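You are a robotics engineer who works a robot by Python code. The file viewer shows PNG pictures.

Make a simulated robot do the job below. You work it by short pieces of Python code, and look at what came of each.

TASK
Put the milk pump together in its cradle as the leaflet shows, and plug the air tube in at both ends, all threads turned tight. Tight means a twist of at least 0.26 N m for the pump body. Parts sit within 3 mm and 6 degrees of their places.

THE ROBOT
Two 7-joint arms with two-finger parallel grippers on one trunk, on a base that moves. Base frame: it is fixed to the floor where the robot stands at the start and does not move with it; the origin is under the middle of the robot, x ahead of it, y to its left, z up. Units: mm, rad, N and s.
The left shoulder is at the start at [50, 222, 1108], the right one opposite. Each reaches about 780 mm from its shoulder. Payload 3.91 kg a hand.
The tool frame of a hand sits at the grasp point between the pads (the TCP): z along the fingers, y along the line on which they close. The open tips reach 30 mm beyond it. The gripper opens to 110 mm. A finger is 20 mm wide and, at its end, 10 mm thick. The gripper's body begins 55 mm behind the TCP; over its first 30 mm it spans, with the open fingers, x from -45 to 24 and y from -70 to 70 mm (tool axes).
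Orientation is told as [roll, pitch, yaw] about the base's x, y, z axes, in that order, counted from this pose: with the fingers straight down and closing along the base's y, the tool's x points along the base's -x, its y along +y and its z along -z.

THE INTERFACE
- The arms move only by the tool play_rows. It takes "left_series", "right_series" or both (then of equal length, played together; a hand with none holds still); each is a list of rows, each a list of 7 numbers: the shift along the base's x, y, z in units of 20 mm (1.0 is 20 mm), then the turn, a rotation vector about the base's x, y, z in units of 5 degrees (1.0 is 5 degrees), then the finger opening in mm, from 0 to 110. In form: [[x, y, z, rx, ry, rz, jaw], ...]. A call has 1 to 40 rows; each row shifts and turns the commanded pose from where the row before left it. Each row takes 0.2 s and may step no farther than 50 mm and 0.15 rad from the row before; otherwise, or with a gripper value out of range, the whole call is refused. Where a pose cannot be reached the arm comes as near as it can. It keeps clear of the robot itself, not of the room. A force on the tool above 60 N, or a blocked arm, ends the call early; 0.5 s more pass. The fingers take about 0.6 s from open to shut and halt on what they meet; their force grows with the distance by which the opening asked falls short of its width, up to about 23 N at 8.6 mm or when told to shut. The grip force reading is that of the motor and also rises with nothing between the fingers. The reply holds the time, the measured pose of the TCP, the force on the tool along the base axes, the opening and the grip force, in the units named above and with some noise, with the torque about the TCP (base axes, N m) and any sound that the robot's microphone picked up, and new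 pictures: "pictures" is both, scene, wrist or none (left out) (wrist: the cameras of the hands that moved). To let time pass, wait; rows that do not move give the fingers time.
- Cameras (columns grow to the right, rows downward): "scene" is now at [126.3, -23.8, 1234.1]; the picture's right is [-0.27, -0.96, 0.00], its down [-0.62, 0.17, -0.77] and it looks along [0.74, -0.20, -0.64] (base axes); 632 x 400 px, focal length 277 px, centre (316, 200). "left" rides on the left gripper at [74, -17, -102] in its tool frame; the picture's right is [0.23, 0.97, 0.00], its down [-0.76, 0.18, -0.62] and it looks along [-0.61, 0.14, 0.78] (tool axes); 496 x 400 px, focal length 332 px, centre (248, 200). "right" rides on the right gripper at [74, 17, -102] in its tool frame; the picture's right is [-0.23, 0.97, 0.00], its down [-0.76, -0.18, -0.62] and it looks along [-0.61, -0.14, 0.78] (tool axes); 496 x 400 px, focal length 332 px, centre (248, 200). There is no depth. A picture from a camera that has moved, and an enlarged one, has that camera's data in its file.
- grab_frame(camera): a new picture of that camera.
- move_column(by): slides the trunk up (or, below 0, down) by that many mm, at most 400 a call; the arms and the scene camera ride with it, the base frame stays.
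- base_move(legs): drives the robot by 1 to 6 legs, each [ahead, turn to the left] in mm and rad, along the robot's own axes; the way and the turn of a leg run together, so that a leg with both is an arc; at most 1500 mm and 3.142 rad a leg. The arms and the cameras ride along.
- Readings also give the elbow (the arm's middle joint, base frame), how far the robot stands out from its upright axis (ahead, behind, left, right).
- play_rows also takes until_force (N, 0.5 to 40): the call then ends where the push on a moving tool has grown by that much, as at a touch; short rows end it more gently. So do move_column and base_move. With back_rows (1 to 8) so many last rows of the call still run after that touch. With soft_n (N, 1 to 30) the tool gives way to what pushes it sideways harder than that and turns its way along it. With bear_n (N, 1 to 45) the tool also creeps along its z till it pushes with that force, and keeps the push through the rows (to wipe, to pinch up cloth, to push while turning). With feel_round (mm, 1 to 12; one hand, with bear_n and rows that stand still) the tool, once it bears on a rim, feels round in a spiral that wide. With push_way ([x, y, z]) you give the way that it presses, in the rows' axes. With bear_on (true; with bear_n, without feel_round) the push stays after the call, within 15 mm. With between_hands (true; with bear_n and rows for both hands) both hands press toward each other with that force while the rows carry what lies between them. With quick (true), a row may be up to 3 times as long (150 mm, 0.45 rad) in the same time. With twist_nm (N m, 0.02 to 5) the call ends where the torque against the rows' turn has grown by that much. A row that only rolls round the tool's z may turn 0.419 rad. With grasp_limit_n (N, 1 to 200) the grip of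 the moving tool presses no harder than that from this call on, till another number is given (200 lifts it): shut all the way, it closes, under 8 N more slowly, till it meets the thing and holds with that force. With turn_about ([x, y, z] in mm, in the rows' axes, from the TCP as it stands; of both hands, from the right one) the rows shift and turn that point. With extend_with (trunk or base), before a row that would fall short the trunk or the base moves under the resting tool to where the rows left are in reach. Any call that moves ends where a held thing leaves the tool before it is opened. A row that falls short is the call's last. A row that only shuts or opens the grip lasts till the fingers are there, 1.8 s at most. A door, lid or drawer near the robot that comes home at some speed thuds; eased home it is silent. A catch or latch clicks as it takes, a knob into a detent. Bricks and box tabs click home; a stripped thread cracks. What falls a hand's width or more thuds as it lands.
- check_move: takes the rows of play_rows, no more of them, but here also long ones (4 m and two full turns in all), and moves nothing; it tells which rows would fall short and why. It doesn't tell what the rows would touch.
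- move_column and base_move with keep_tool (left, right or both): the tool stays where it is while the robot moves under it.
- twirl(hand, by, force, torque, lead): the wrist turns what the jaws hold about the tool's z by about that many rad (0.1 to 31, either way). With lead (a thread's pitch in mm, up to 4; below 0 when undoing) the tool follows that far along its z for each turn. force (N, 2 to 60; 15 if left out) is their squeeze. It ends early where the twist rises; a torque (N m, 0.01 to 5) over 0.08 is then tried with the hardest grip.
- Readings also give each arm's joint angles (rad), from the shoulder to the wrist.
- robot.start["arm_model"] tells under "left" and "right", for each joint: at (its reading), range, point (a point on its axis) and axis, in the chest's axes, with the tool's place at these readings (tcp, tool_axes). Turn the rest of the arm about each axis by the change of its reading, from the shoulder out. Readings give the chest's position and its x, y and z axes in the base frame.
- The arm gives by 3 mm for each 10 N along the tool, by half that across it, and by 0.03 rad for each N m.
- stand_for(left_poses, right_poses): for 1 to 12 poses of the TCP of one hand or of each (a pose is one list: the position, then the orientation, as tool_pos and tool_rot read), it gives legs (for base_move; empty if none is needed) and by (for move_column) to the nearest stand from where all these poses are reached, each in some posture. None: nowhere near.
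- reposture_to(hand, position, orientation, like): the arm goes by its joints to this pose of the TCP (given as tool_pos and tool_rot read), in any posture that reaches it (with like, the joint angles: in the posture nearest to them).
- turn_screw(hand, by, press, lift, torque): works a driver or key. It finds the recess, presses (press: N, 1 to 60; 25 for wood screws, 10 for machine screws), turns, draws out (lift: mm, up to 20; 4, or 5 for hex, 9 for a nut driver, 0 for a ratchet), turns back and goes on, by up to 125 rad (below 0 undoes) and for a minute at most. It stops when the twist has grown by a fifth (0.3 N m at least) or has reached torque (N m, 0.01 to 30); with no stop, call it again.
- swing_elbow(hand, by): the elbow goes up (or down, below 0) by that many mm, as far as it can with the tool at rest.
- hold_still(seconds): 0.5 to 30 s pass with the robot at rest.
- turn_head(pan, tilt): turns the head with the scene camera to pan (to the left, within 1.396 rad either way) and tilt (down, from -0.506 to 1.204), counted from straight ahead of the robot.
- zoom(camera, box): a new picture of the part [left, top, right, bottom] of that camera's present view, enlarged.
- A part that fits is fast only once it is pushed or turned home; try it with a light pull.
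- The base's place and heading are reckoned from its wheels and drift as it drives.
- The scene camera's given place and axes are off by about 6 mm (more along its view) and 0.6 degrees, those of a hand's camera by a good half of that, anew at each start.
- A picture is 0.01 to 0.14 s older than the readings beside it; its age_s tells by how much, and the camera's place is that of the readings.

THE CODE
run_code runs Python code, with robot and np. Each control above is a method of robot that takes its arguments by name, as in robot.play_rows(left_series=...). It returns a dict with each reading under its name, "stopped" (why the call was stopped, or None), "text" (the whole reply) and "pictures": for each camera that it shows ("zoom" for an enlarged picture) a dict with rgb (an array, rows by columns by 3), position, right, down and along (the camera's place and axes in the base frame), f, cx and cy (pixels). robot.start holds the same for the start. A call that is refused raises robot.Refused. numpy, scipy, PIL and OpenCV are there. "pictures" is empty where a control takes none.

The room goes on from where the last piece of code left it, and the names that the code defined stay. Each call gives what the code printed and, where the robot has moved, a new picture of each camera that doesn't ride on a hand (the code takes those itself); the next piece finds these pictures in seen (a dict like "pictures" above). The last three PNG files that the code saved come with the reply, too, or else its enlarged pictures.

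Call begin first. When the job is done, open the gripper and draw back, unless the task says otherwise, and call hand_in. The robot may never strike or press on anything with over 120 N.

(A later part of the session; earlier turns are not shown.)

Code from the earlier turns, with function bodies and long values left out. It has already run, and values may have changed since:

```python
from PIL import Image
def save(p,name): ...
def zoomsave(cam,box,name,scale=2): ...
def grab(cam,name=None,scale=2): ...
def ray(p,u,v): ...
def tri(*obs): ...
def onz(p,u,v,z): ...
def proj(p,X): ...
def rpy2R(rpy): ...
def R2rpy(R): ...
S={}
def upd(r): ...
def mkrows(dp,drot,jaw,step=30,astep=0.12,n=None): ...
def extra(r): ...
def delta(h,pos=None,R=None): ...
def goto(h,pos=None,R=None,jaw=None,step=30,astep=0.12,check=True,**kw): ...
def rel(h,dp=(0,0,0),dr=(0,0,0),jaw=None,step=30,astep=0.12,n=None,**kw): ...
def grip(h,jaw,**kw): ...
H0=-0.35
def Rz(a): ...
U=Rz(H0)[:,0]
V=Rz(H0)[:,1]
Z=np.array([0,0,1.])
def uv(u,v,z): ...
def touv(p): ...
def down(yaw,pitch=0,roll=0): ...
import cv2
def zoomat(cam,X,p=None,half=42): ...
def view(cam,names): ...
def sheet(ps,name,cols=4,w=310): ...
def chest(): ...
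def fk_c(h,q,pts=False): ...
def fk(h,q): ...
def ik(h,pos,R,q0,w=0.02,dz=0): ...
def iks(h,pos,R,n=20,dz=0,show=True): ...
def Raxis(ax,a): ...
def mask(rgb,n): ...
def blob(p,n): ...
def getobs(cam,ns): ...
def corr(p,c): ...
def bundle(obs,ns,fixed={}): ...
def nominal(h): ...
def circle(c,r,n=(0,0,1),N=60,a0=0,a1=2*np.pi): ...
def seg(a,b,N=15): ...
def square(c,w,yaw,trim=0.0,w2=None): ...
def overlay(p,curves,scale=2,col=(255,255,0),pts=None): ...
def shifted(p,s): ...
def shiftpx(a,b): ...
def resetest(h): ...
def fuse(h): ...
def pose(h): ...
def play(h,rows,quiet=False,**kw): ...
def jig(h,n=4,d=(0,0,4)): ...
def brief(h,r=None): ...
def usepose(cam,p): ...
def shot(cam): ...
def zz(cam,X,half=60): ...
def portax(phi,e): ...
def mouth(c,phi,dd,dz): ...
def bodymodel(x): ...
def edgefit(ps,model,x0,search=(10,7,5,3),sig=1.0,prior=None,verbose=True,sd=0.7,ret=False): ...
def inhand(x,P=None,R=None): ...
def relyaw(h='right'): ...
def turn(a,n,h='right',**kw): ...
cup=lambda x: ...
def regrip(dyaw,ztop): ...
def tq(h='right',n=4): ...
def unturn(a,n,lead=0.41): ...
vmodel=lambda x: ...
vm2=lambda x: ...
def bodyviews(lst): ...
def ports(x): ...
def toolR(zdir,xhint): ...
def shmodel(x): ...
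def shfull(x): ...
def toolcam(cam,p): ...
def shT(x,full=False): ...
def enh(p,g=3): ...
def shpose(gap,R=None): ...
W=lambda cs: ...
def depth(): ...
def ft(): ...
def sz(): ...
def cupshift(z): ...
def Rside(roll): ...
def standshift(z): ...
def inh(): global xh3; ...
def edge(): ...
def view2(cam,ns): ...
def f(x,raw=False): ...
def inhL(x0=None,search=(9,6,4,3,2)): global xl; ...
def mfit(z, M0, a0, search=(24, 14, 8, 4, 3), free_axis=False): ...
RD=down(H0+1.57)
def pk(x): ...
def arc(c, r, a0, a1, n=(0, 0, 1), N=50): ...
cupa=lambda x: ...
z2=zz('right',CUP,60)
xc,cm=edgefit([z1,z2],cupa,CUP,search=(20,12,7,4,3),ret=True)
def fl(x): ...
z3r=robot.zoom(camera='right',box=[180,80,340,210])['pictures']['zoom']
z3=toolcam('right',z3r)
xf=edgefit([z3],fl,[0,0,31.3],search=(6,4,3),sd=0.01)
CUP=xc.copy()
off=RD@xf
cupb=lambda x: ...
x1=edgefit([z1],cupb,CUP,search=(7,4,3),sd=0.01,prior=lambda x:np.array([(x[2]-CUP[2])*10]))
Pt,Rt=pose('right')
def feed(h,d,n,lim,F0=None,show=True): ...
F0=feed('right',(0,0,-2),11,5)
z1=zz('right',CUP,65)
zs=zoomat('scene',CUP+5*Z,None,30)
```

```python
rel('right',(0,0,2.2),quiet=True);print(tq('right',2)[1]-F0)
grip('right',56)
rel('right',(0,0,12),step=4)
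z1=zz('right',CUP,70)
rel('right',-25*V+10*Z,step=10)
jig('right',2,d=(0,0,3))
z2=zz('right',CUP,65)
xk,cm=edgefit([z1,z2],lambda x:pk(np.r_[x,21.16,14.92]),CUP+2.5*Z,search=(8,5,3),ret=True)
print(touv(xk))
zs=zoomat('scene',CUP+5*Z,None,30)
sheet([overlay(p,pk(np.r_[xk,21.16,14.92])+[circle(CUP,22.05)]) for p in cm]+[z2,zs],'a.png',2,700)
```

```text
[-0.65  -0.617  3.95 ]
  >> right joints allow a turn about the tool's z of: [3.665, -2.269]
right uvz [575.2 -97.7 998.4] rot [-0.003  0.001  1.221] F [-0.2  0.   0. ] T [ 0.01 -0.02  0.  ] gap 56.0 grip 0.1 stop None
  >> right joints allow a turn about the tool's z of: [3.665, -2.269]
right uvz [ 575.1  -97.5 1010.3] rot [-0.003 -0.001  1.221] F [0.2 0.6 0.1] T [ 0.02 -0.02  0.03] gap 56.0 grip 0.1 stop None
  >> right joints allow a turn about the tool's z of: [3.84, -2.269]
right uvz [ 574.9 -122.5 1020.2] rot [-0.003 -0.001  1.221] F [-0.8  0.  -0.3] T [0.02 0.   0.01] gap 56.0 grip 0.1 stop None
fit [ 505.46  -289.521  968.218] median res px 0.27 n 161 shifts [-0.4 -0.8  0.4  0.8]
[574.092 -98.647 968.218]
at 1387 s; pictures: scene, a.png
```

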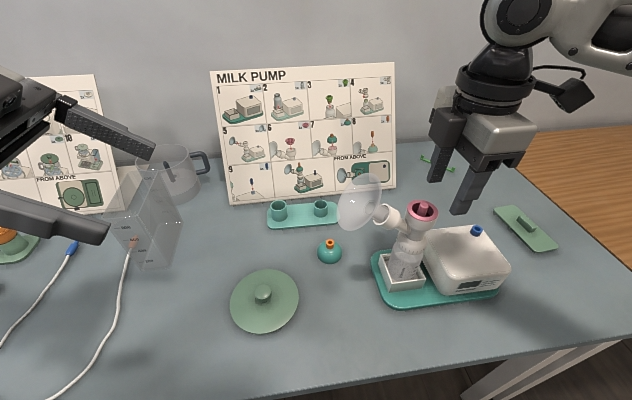

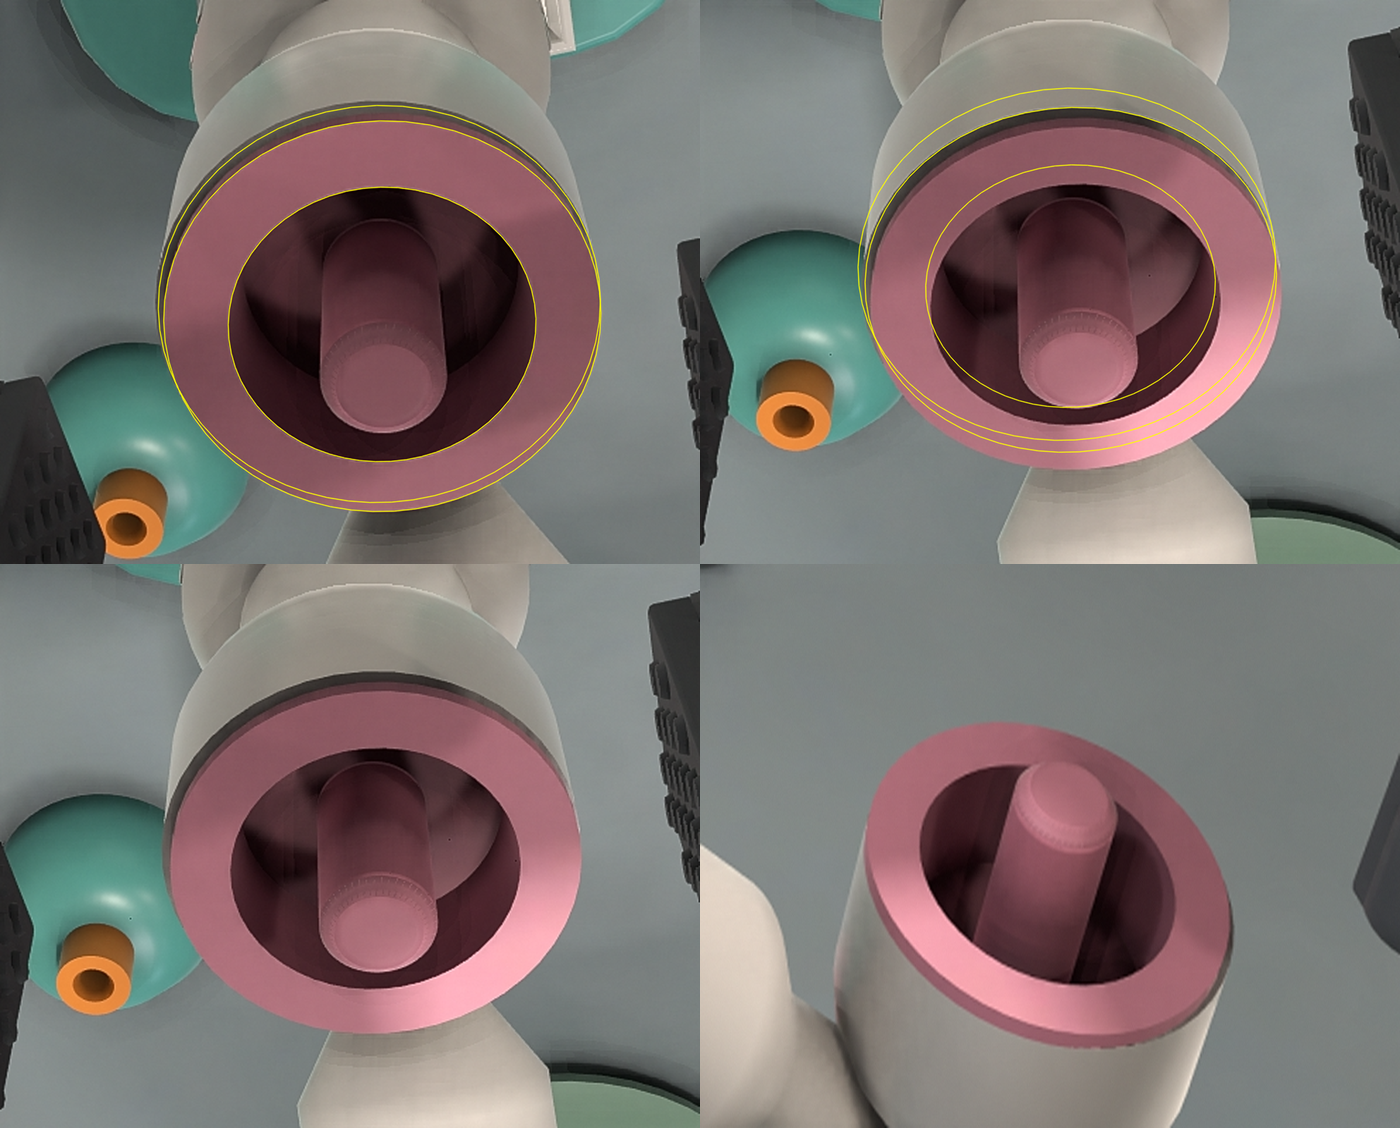

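```python
def tiltR(deg):  # right hand, yaw 1.57, fingers leaning so that the hand stands on the -v side
    a=np.radians(deg);return toolR(np.sin(a)*V-np.cos(a)*Z,-np.cos(a)*V-np.sin(a)*Z)
R60=tiltR(62)
goto('right',CUP-R60[:,2]*65+12*Z,R60,jaw=80,astep=0.1)
z1=zz('right',CUP,70)
Image.fromarray(cv2.resize(z1['rgb'],None,fx=2,fy=2,interpolation=cv2.INTER_CUBIC)).save('a.png')
print(touv(z1['position']))
Image.fromarray(overlay(z1,[circle(CUP,22.05),circle(CUP+5*Z,21.16)])).save('b.png')
```

```text
>> right joints allow a turn about the tool's z of: [4.538, -1.745]
right uvz [ 574.8 -154.5 1005.5] rot [-0.004 -1.079  1.228] F [-0.7  0.2 -0.8] T [-0.01  0.    0.  ] gap 80.5 grip 0.1 stop None
[ 559.423 -281.397  984.884]
at 1390 s; pictures: scene, a.png, b.png
```

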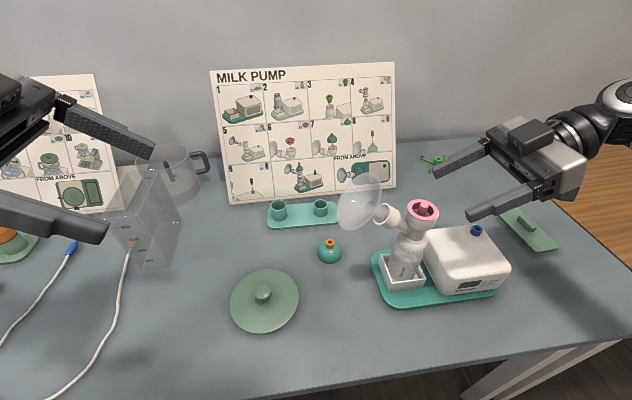

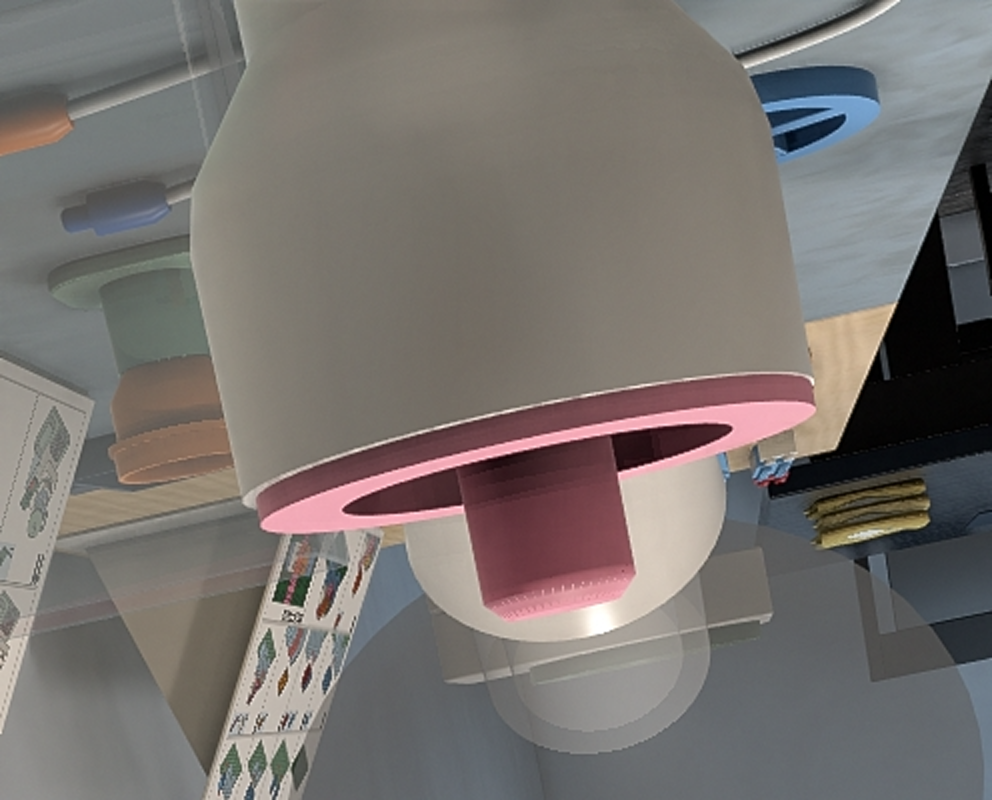

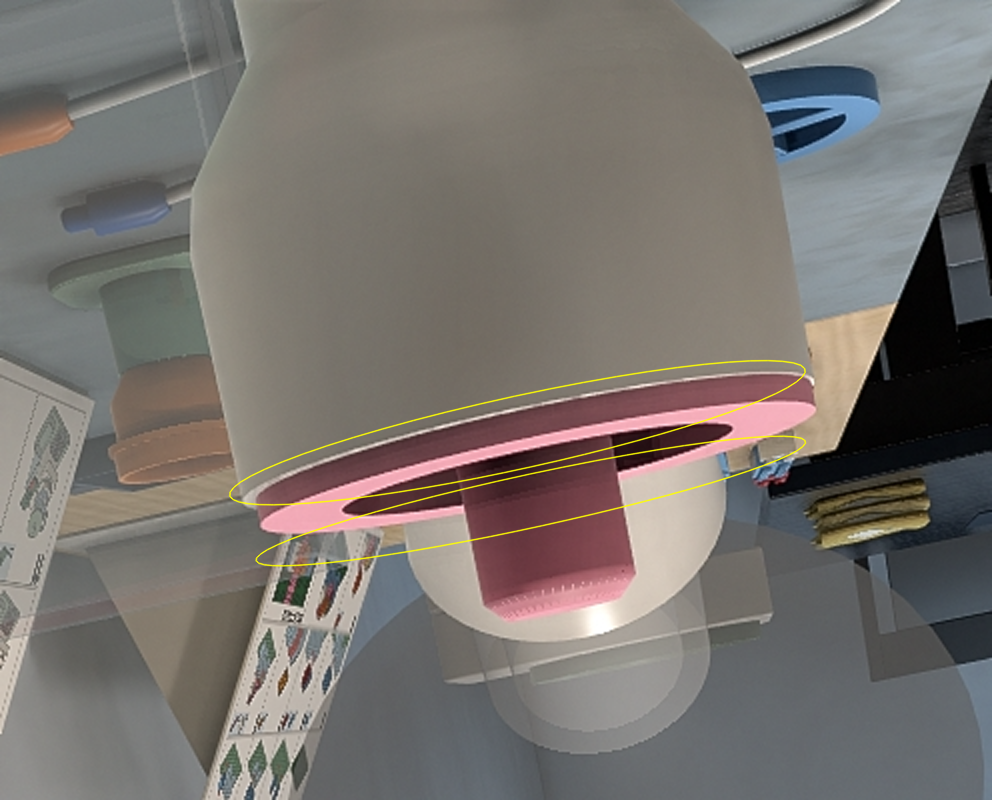

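```python
rel('right',-R60[:,2]*55-20*Z)
def leanR(azdeg,deg,cam_low=True):
    a=np.radians(deg);d=np.cos(np.radians(azdeg))*U+np.sin(np.radians(azdeg))*V
    zt=-np.sin(a)*d-np.cos(a)*Z
    return toolR(zt,d if cam_low else -d)
RC=leanR(55,22)
CAP=uv(655,18.5,812)
for p in (CAP+15*Z,uv(575,-97,1020),uv(575,-97,1080),uv(680,60,1090)):
    print(touv(p));iks('left',p,RC)
print(S['left_joints'] if 'left_joints' in S else [k for k in S if 'left' in k])
```

```text
>> right joints allow a turn about the tool's z of: [4.712, -1.745]
right uvz [ 575.  -203.1 1011.6] rot [-0.007 -1.08   1.229] F [-0.1  0.   0.4] T [-0.02  0.02 -0.01] gap 80.5 grip 0.0 stop None
[655.   18.5 827. ]
   [ 1.307  0.456 -1.581  1.439 -1.478  1.177  2.193] margin 0.81 elbow [ 606.141  346.894 1051.882]
   [ 1.206  0.45  -1.43   1.439  1.558 -1.271 -0.944] margin 0.74 elbow [ 599.013  347.645 1027.981]
[ 575.  -97. 1020.]
   [ 1.67   0.125 -1.462  1.399  1.858 -1.385 -0.585] margin 0.53 elbow [ 604.526  246.892 1155.653]
   [ 1.895  0.116 -1.764  1.399 -0.986  1.176  2.455] margin 0.52 elbow [ 591.908  248.397 1215.193]
[ 575.  -97. 1080.]
   [ 1.795  0.102 -1.432  1.323  1.968 -1.462 -0.598] margin 0.50 elbow [ 596.633  242.327 1193.001]
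   [ 2.021  0.097 -1.753  1.324 -0.853  1.264  2.419] margin 0.50 elbow [ 577.183  247.374 1250.594]
[ 680.   60. 1090.]
   [ 1.99   0.534 -1.744  1.401 -0.9    1.47   2.132] margin 0.54 elbow [ 592.123  374.119 1229.175]
   [ 1.829  0.54  -1.493  1.401  2.073 -1.589 -0.931] margin 0.42 elbow [ 603.662  371.919 1193.374]
['left_tool_pos', 'left_tool_rot', 'left_contact_force', 'left_wrist_torque', 'left_finger_gap', 'left_grasp_force', 'left_joint angles', 'left_elbow', 'trunk travel left (down, up)', "left joints allow a turn about the tool's z of", 'left_mean force']
at 1391 s; pictures: scene
```

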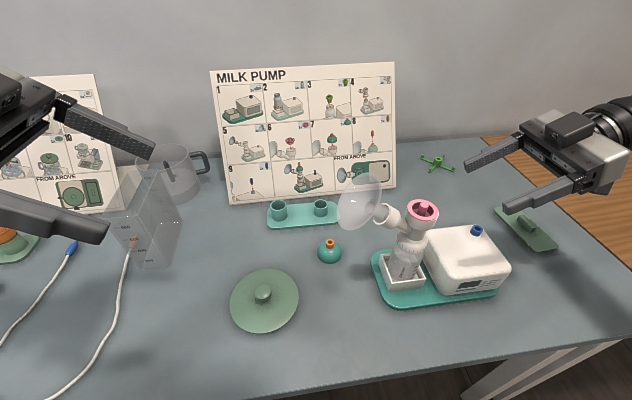

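```python
goto('left',uv(660,180,1080),RC,jaw=60)
goto('left',uv(680,110,930),RC)
goto('left',CAP-RC[:,2]*95+RC[:,0]*0,RC)
jig('left',2)
p1=shot('left');z1=zz('left',CAP-12*Z,60)
goto('left',CAP-RC[:,2]*60+RC[:,0]*20+15*RC[:,1]*-1,RC)
jig('left',2)
p2=shot('left');z2=zz('left',CAP-12*Z,65)
sheet([p1,p2,z1,z2],'a.png',2,600)
```

```text
>> left joints allow a turn about the tool's z of: [2.094, -4.363]
left uvz [ 659.5  179.6 1080.2] rot [-0.002 -0.378 -2.536] F [-0.2 -0.3  0. ] T [ 0.   -0.01 -0.01] gap 78.6 grip 0.0 stop None
  >> left joints allow a turn about the tool's z of: [1.92, -4.363]
left uvz [680.3 110.1 929.6] rot [ 0.002 -0.379 -2.529] F [-0.9  0.5  0.5] T [ 0.03  0.01 -0.03] gap 60.8 grip 0.1 stop None
  >> left joints allow a turn about the tool's z of: [1.92, -4.363]
left uvz [675.6  47.4 900.7] rot [ 0.001 -0.387 -2.531] F [-0.4  0.2  0.7] T [ 0.01  0.02 -0.01] gap 64.1 grip 0.0 stop None
  >> left joints allow a turn about the tool's z of: [1.92, -4.363]
left uvz [666.   60.8 860.2] rot [-0.002 -0.379 -2.53 ] F [0.1 0.  1.1] T [ 0.   -0.05  0.01] gap 60.6 grip 0.1 stop None
at 1405 s; pictures: scene, a.png
```

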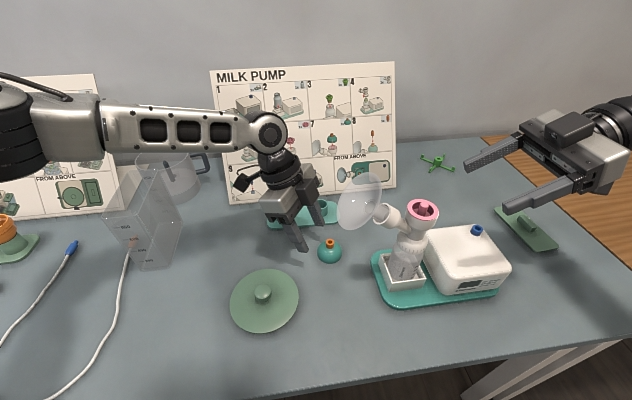

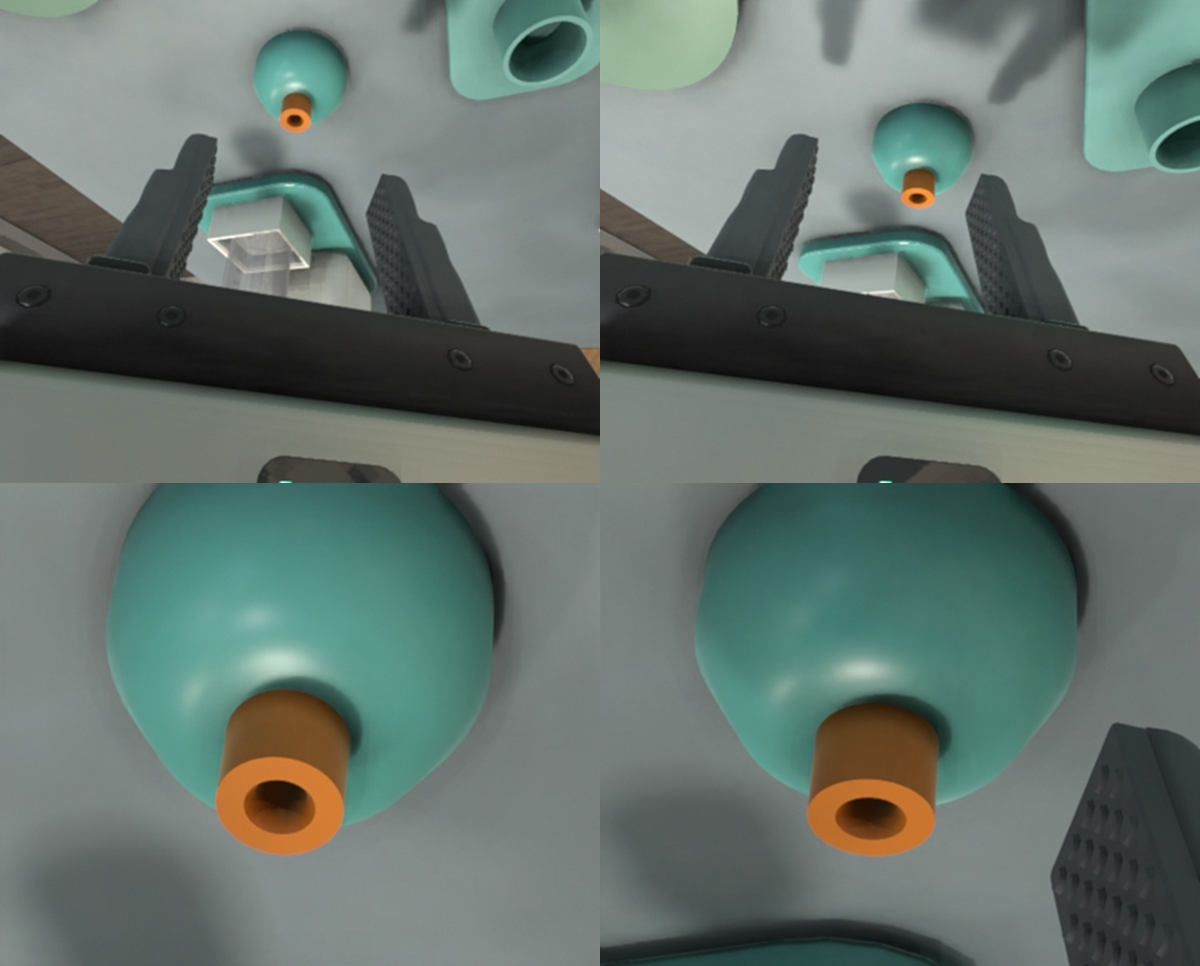

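```python
s=496/600
c,res=tri((z1,280*s,(806-483)*s),(z2,(871-600)*s,(817-483)*s));print(touv(c),res)
xo,cm=edgefit([z1,z2],pk,np.r_[c,7.5,4.2],search=(8,5,3),ret=True)
print(touv(xo[:3]))
cs=lambda x:pk(x)+[circle(x[:3]-10*Z,x[3]),circle(np.r_[x[:2],781],24.5),circle(np.r_[x[:2],793],24.5)]
z3=zz('left',CAP-20*Z,80)
sheet([overlay(p,cs(xo)) for p in cm+[z3]],'a.png',3,500)
```

```text
[654.43   17.425 815.632] [0.1, 0.1]
fit [ 620.791 -207.969  816.113    7.951    4.393] median res px 0.23 n 244 shifts [ 0.1 -0.  -0.1  0. ]
[654.466  17.507 816.113]
at 1405 s; pictures: a.png
```

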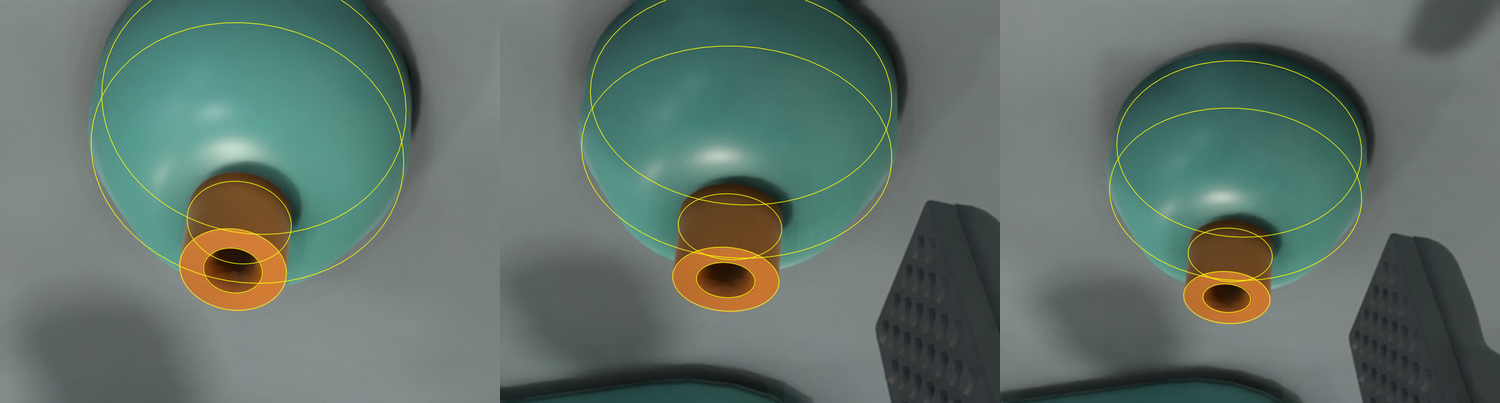

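```python
OP=xo[:3].copy()
G=np.r_[OP[:2],807.2]-RC@np.array([1.5,0,30])
goto('left',G-RC[:,2]*25,RC,jaw=36)
jig('left',2)
goto('left',G,RC,step=5,until_force=2.5)
za=zz('left',OP-8*Z,70)
grip('left',0,grasp_limit_n=16)
zb=zz('left',OP-8*Z,70)
rel('left',(0,0,20),step=6)
zc=zz('left',OP+12*Z,70)
sheet([za,zb,zc],'a.png',3,480)
```

```text
>> left joints allow a turn about the tool's z of: [1.92, -4.363]
left uvz [665.3  33.2 858.7] rot [-0.002 -0.384 -2.535] F [ 0.4 -0.1  0.7] T [ 0.   -0.01  0.04] gap 45.9 grip 0.1 stop None
  >> left joints allow a turn about the tool's z of: [1.92, -4.363]
left uvz [660.2  25.8 835.4] rot [-0.002 -0.384 -2.535] F [ 0.1  0.2 -0.1] T [ 0.    0.   -0.02] gap 36.7 grip 0.0 stop None
  >> left joints allow a turn about the tool's z of: [1.92, -4.363]
left uvz [660.2  25.8 835.5] rot [ 0.    -0.384 -2.535] F [0.5 0.7 3.3] T [0.05 0.03 0.01] gap 15.3 grip 14.2 stop None
  >> left joints allow a turn about the tool's z of: [1.92, -4.363]
left uvz [660.2  25.8 855.5] rot [ 0.    -0.384 -2.535] F [ 0.4 -0.5  0.5] T [0.02 0.01 0.  ] gap 15.3 grip 14.2 stop None
at 1412 s; pictures: scene, a.png
```

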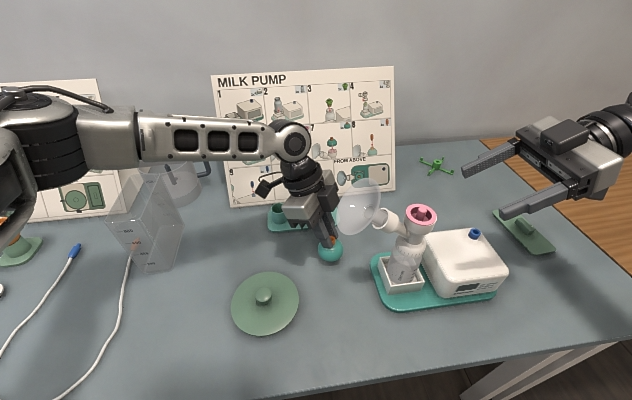

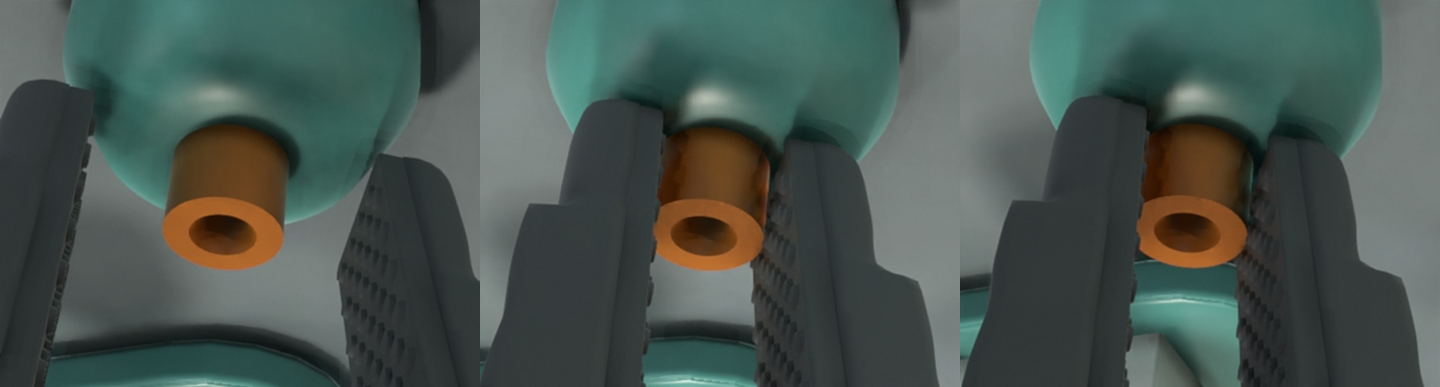

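```python
Pt,Rt=pose('left')
capT=RC.T@(OP-G)   # port top in tool frame
goto('left',uv(690,75,900),RC,step=20)
goto('left',uv(690,70,1110),RC)
CUP=uv(574.7,-97.2,963.9)
offc=RC@capT
goto('left',np.r_[CUP[:2]-offc[:2],1110],RC)
goto('left',np.r_[CUP[:2]-offc[:2],1045],RC,step=15)
jig('left',2,d=(0,0,3))
zl=zz('left',CUP+15*Z,85);zr=zz('right',CUP+15*Z,70);zs=zoomat('scene',CUP+15*Z,None,45)
sheet([zl,zr,zs],'a.png',3,520)
```

```text
>> left joints allow a turn about the tool's z of: [1.92, -4.538]
left uvz [690.2  75.  899.7] rot [ 0.    -0.384 -2.535] F [-1.2  0.4  0.1] T [0.01 0.01 0.01] gap 15.3 grip 14.7 stop None
  >> left joints allow a turn about the tool's z of: [2.094, -4.363]
left uvz [ 690.2   69.9 1110. ] rot [ 0.    -0.384 -2.533] F [0.3 0.2 0.3] T [-0.01  0.05 -0.02] gap 15.3 grip 14.5 stop None
  >> left joints allow a turn about the tool's z of: [2.443, -4.014]
left uvz [ 580.2  -89.5 1110.6] rot [ 0.    -0.385 -2.526] F [ 0.7 -0.1  1.2] T [ 0.   -0.02  0.  ] gap 15.3 grip 14.5 stop None
  >> left joints allow a turn about the tool's z of: [2.443, -4.014]
left uvz [ 580.   -89.1 1044.3] rot [ 0.001 -0.391 -2.526] F [ 0.   0.8 -0.8] T [ 0.   -0.02 -0.02] gap 15.3 grip 14.0 stop None
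at 1421 s; pictures: scene, a.png
```

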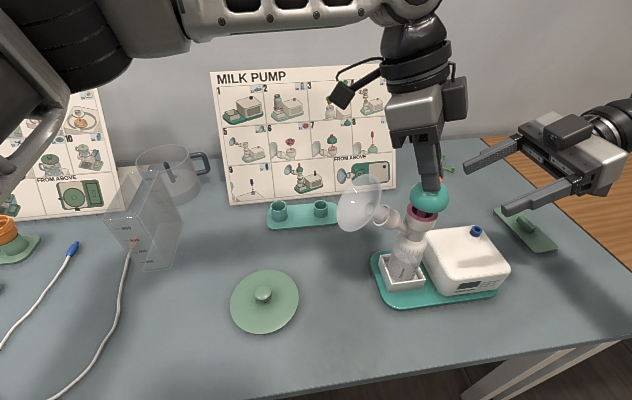

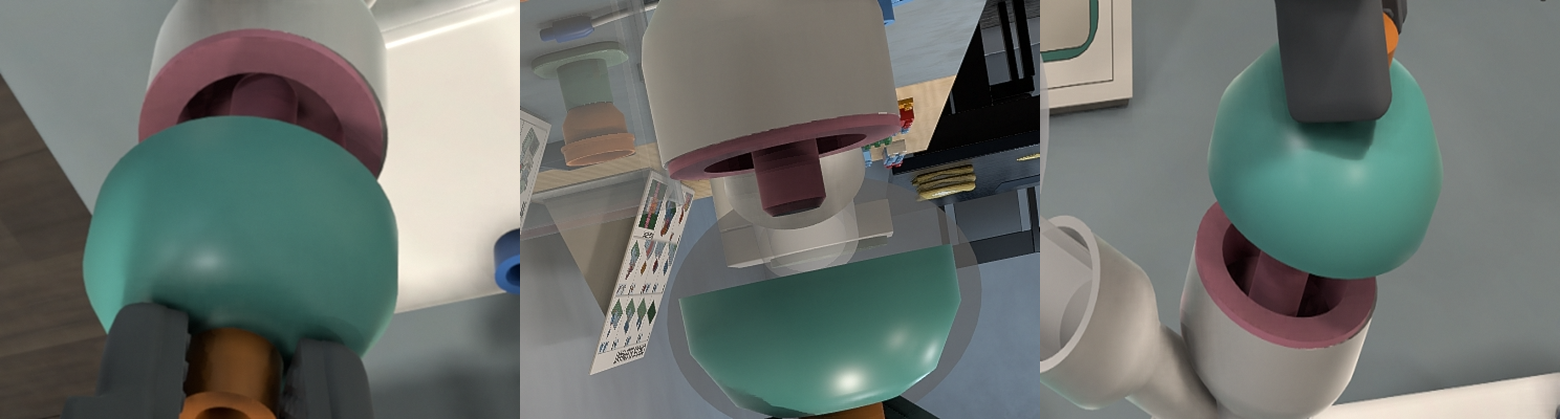

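```python
rel('left',(0,0,-17),step=6,until_force=2.5)
zl=zz('left',CUP+8*Z,85);zr=zz('right',CUP+8*Z,62);zs=zoomat('scene',CUP+8*Z,None,36)
Pt,Rt=pose('left');ct=Pt+Rt@capT;print(touv(ct))
cs=[circle(CUP,22.05),circle(CUP-18*Z,22.05),circle(ct-36*Z,25.3),circle(ct-26*Z,25.3)]
Image.fromarray(overlay(zl,cs)).save('a.png');Image.fromarray(overlay(zr,cs)).save('b.png');Image.fromarray(overlay(zs,[])).save('c.png')
```

```text
>> left joints allow a turn about the tool's z of: [2.443, -4.014]
left uvz [ 579.7  -88.7 1027.1] rot [ 0.002 -0.388 -2.526] F [ 0.7  0.3 -0.2] T [-0.03  0.    0.01] gap 15.3 grip 14.1 stop None
[ 574.08   -96.859 1007.638]
at 1422 s; pictures: scene, a.png, b.png, c.png
```

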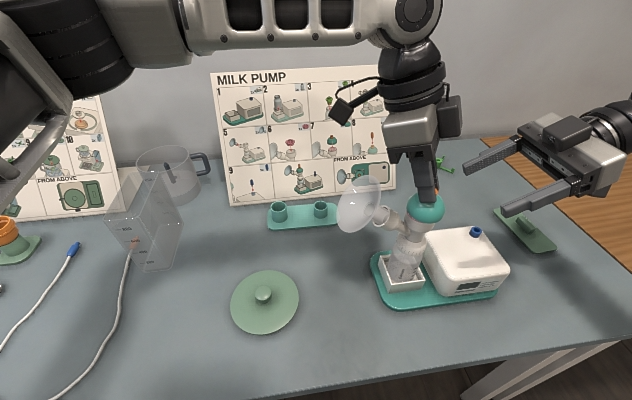

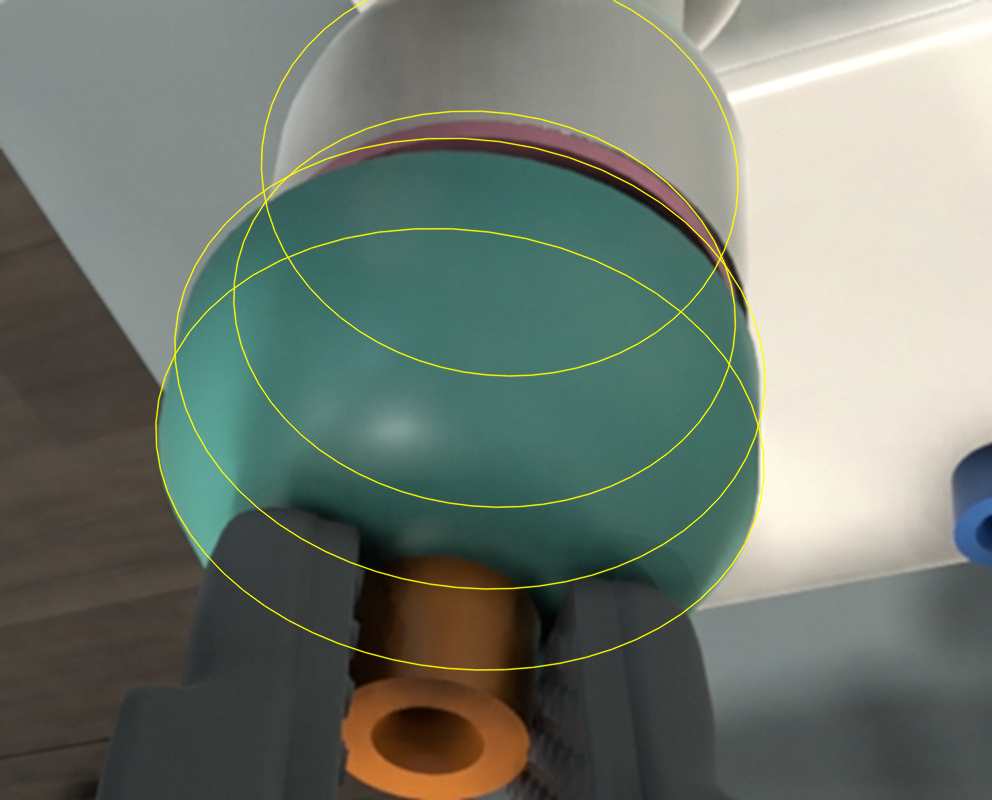

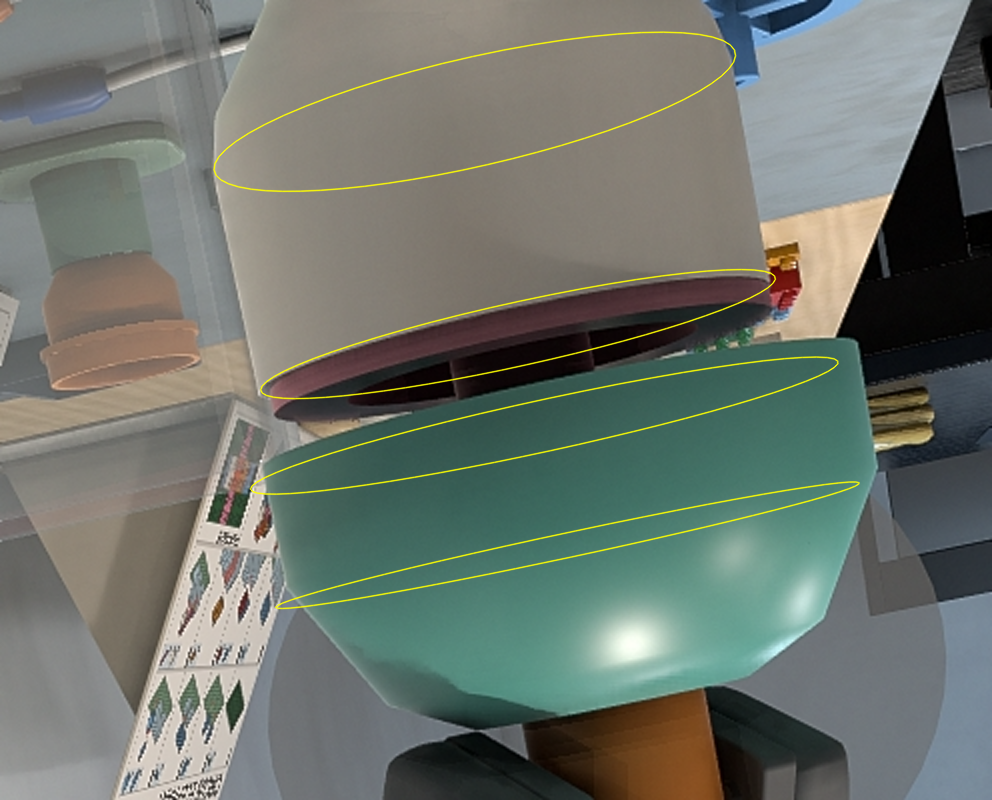

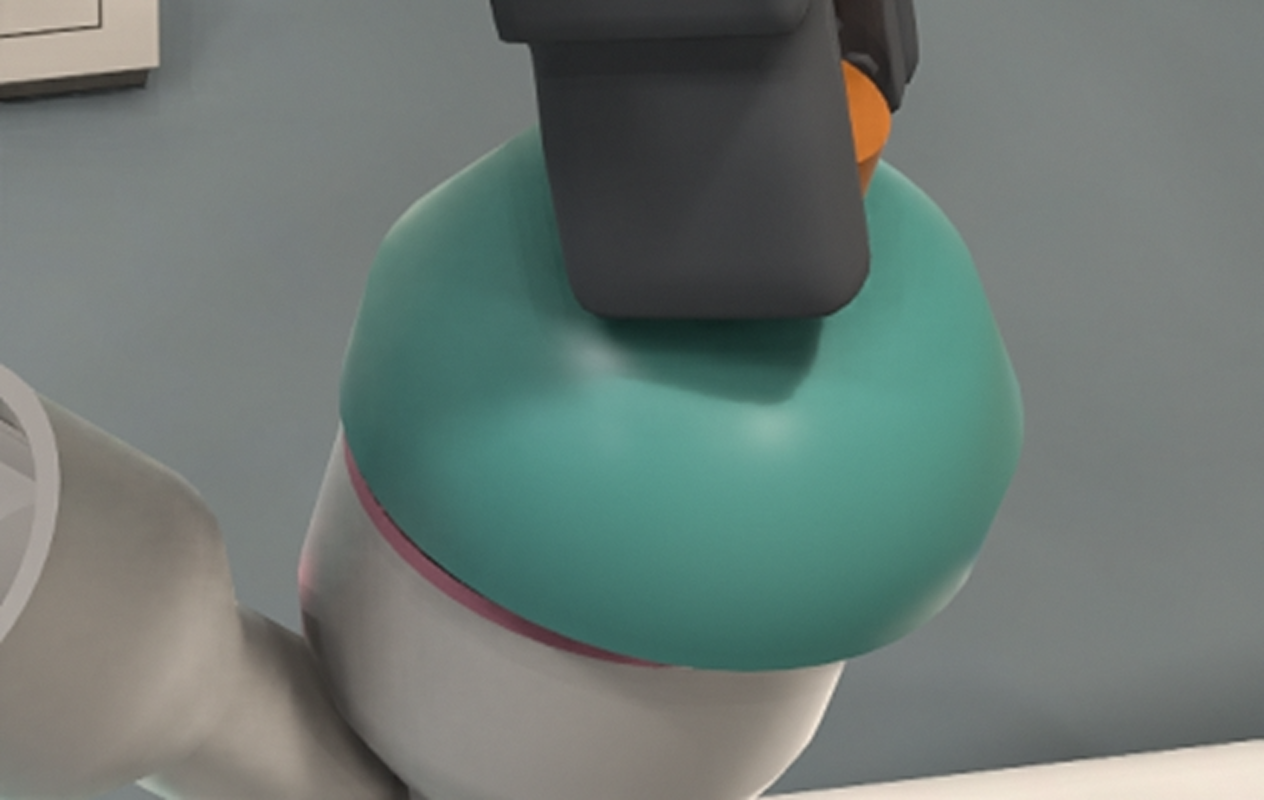

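```python
def sil(p,c,r,z0,z1,N=20,sides=(1,-1)):
    d=(np.asarray(c)[:2]-p['position'][:2]);D=np.linalg.norm(d);d=d/D;l=np.array([d[1],-d[0]])
    s=r/D;out=[]
    for sg in sides:
        q=np.asarray(c)[:2]+r*(sg*np.sqrt(1-s*s)*l-s*d)
        out.append(np.c_[np.tile(q,(N,1)),np.linspace(z0,z1,N)])
    return out
def latdir(p,c):
    d=(np.asarray(c)[:2]-p['position'][:2]);d/=np.linalg.norm(d);return np.array([d[1],-d[0],0])
def latfit(p,c,r,z0,z1,search=(16,8,4,3),sides=(1,-1)):
    l=latdir(p,c)
    x=edgefit([p],lambda x:sil(p,c+x[0]*l,x[1],z0,z1,sides=sides),[0,r],search=search,sd=0.01,verbose=False)
    return x,l
def capoff(ps,zb,show=True):
    A=[];b=[];ims=[]
    for p in ps:
        x1,l=latfit(p,CUP,22.05,947,956,search=(30,12,5,3));x2,_=latfit(p,CUP+x1[0]*l,25.3,zb+1.5,zb+7,search=(30,12,5,3))
        print('cup',x1,'cap',x2,'dir',l@U,l@V);A.append([l@U,l@V]);b.append(x2[0])
        ims.append(overlay(p,sil(p,CUP+x1[0]*l,x1[1],947,956)+sil(p,CUP+(x1[0]+x2[0])*l,x2[1],zb+1.5,zb+7)))
    s=np.linalg.lstsq(np.array(A),np.array(b),rcond=None)[0];print('cap-cup uv',s,'res',np.array(A)@s-b)
    sheet(ims,'a.png',3,520);return s
s=capoff([zl,zr,zs],971)
```

```text
cup [-0.149 20.589] cap [ 2.512 26.531] dir -0.8956079437080445 0.44484425495565083
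cup [ 0.308 21.946] cap [ 0.618 28.641] dir 0.9978179082957621 -0.06602591827661154
cup [-0.503 21.892] cap [ 2.237 25.326] dir -0.6195882078647357 -0.7849270365294886
cap-cup uv [-1.376 -0.793] res [-1.632 -1.938 -0.762]
at 1422 s; pictures: a.png
```

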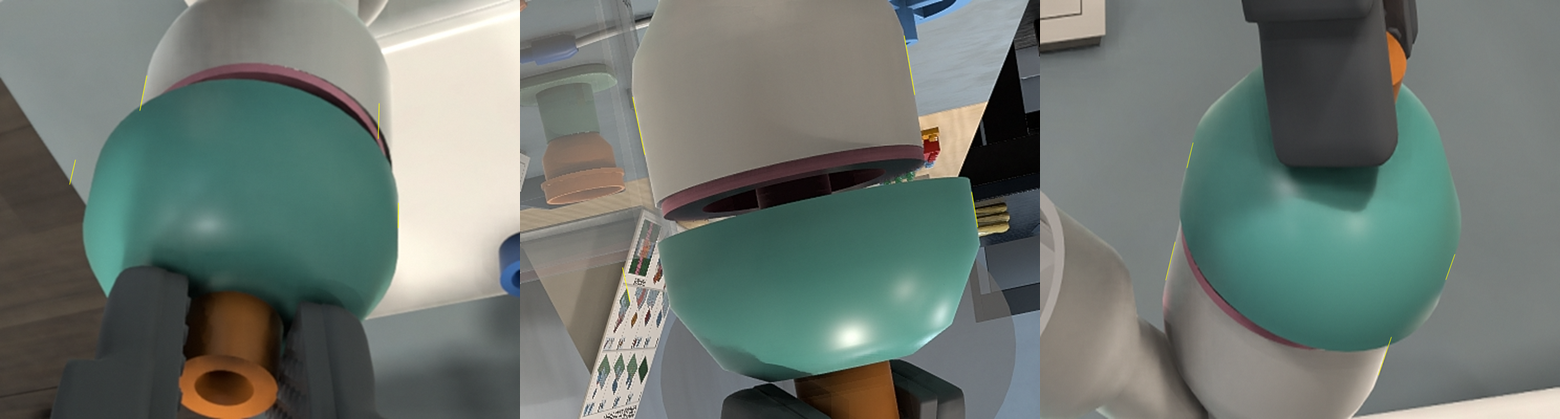

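```python
rel('left',2.4*U+0.7*V-1*Z,quiet=True)
def latfit(p,c,r,z0,z1,search=(16,8,4,3),sides=(1,-1)):
    l=latdir(p,c)
    x=edgefit([p],lambda x:sil(p,c+x[0]*l,x[1],z0,z1,sides=sides),[0,r],search=(10,6,4,3),sd=0.01,verbose=False)
    return x,l
zl=zz('left',CUP+8*Z,85);zr=zz('right',CUP+8*Z,62);zs=zoomat('scene',CUP+8*Z,None,36)
s=capoff([zl,zr,zs],970)
```

```text
cup [-0.267 21.429] cap [-0.619 25.2  ] dir -0.888403039606618 0.4590643083683612
cup [ 0.169 21.959] cap [ 0.672 25.437] dir 0.997823953578178 -0.06593449526320787
cup [-0.46  21.898] cap [-0.748 25.15 ] dir -0.6199265247014839 -0.7846598651463833
cap-cup uv [0.774 0.299] res [0.068 0.081 0.033]
at 1423 s; pictures: scene, a.png
```

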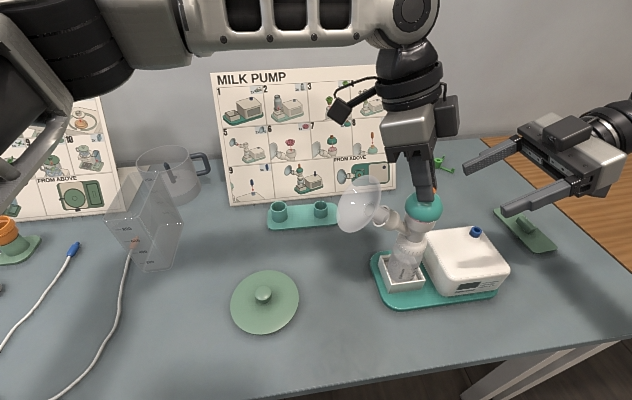

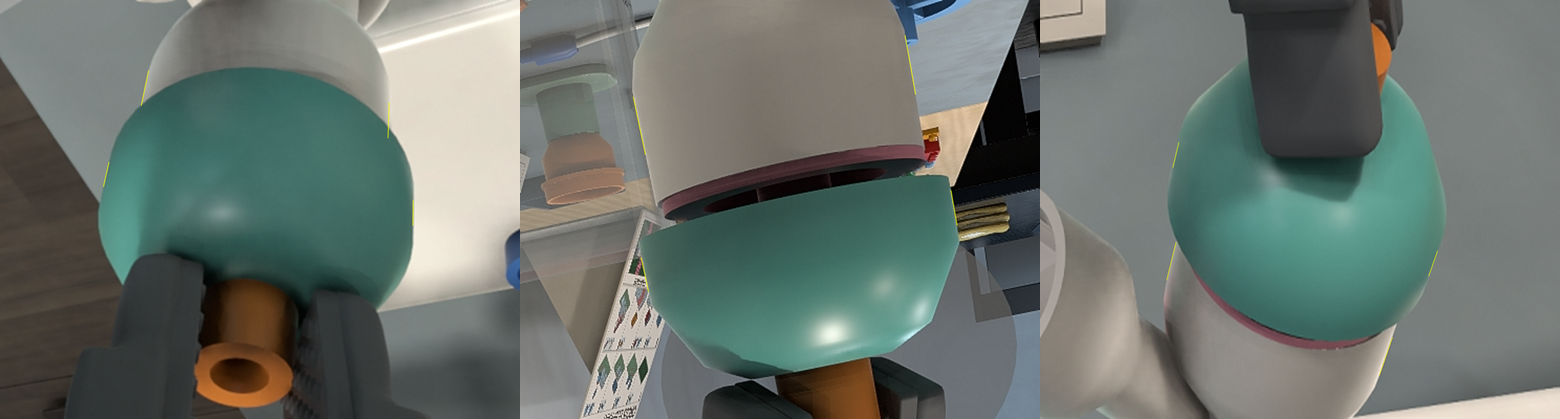

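```python
rel('left',-0.7*U-0.3*V-1*Z,quiet=True)
F0=feed('left',(0,0,-1.5),11,9)
zr=zz('right',CUP+8*Z,62);zs=zoomat('scene',CUP+8*Z,None,36)
sheet([zr,zs],'a.png',2,640)
```

```text
z 1023.7 F uvz [0.7 0.3 0.1] T [-0.03  0.01  0.  ]
z 1022.2 F uvz [ 1.5  0.1 -0.6] T [ 0.    0.   -0.01]
z 1020.9 F uvz [ 0.9 -0.7 -0.5] T [0.02 0.01 0.03]
z 1019.3 F uvz [ 1.1 -0.4 -0.4] T [ 0.04 -0.02 -0.01]
z 1017.9 F uvz [ 0.8 -0.3 -0.4] T [-0.    0.03 -0.01]
z 1016.4 F uvz [ 0.6 -0.3 -0.1] T [-0.02 -0.02  0.02]
z 1014.9 F uvz [ 0.8  0.6 -0.4] T [0.   0.02 0.03]
z 1013.4 F uvz [ 0.6  0.4 -0.6] T [0.02 0.01 0.  ]
z 1012.0 F uvz [0.9 0.7 1.8] T [ 0.03 -0.05  0.01]
z 1010.5 F uvz [1.1 0.2 4.2] T [ 0.02  0.01 -0.01]
z 1009.4 F uvz [1.5 0.9 8.3] T [ 0.03 -0.02 -0.01]
at 1435 s; pictures: scene, a.png
```

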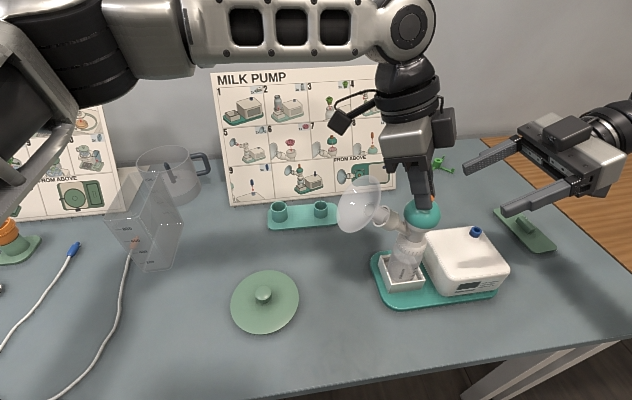

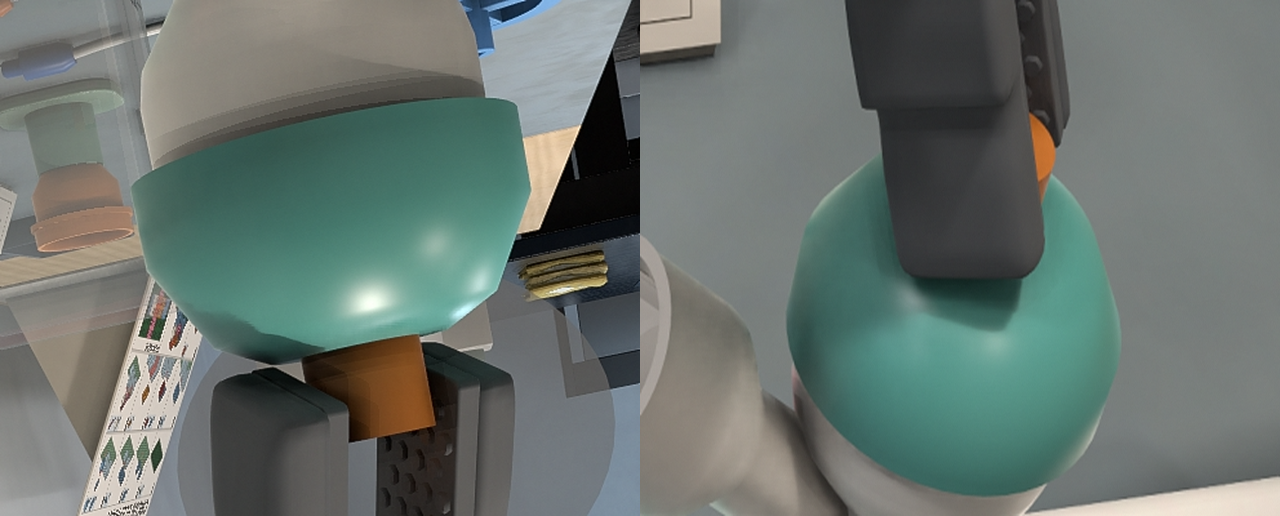

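```python
grip('left',0,grasp_limit_n=200)
feed('left',(0,0,-1),6,16,F0=F0)
zr=zz('right',CUP+8*Z,62);zs=zoomat('scene',CUP+8*Z,None,36)
sheet([zr,zs],'a.png',2,640)
```

```text
>> left joints allow a turn about the tool's z of: [2.443, -4.014]
left uvz [ 582.1  -88.3 1009.4] rot [ 0.004 -0.392 -2.526] F [-0.5  0.3  6.9] T [0.04 0.01 0.02] gap 15.3 grip 13.7 stop None
  >> heard: snap
z 1008.4 F uvz [1.3 0.1 9.5] T [0.02 0.02 0.01]
z 1007.4 F uvz [ 0.6  1.4 10.6] T [0.06 0.03 0.  ]
z 1012.1 F uvz [ 0.1  0.7 12.2] T [-0.01  0.07 -0.03]
z 1011.6 F uvz [ 0.9  0.1 15.3] T [-0.05  0.03  0.  ]
z 1011.1 F uvz [ 1.3  0.7 15.9] T [ 0.07  0.06 -0.01]
z 1010.1 F uvz [ 1.4  1.  16.1] T [0.03 0.05 0.  ]
at 1441 s; pictures: scene, a.png
```

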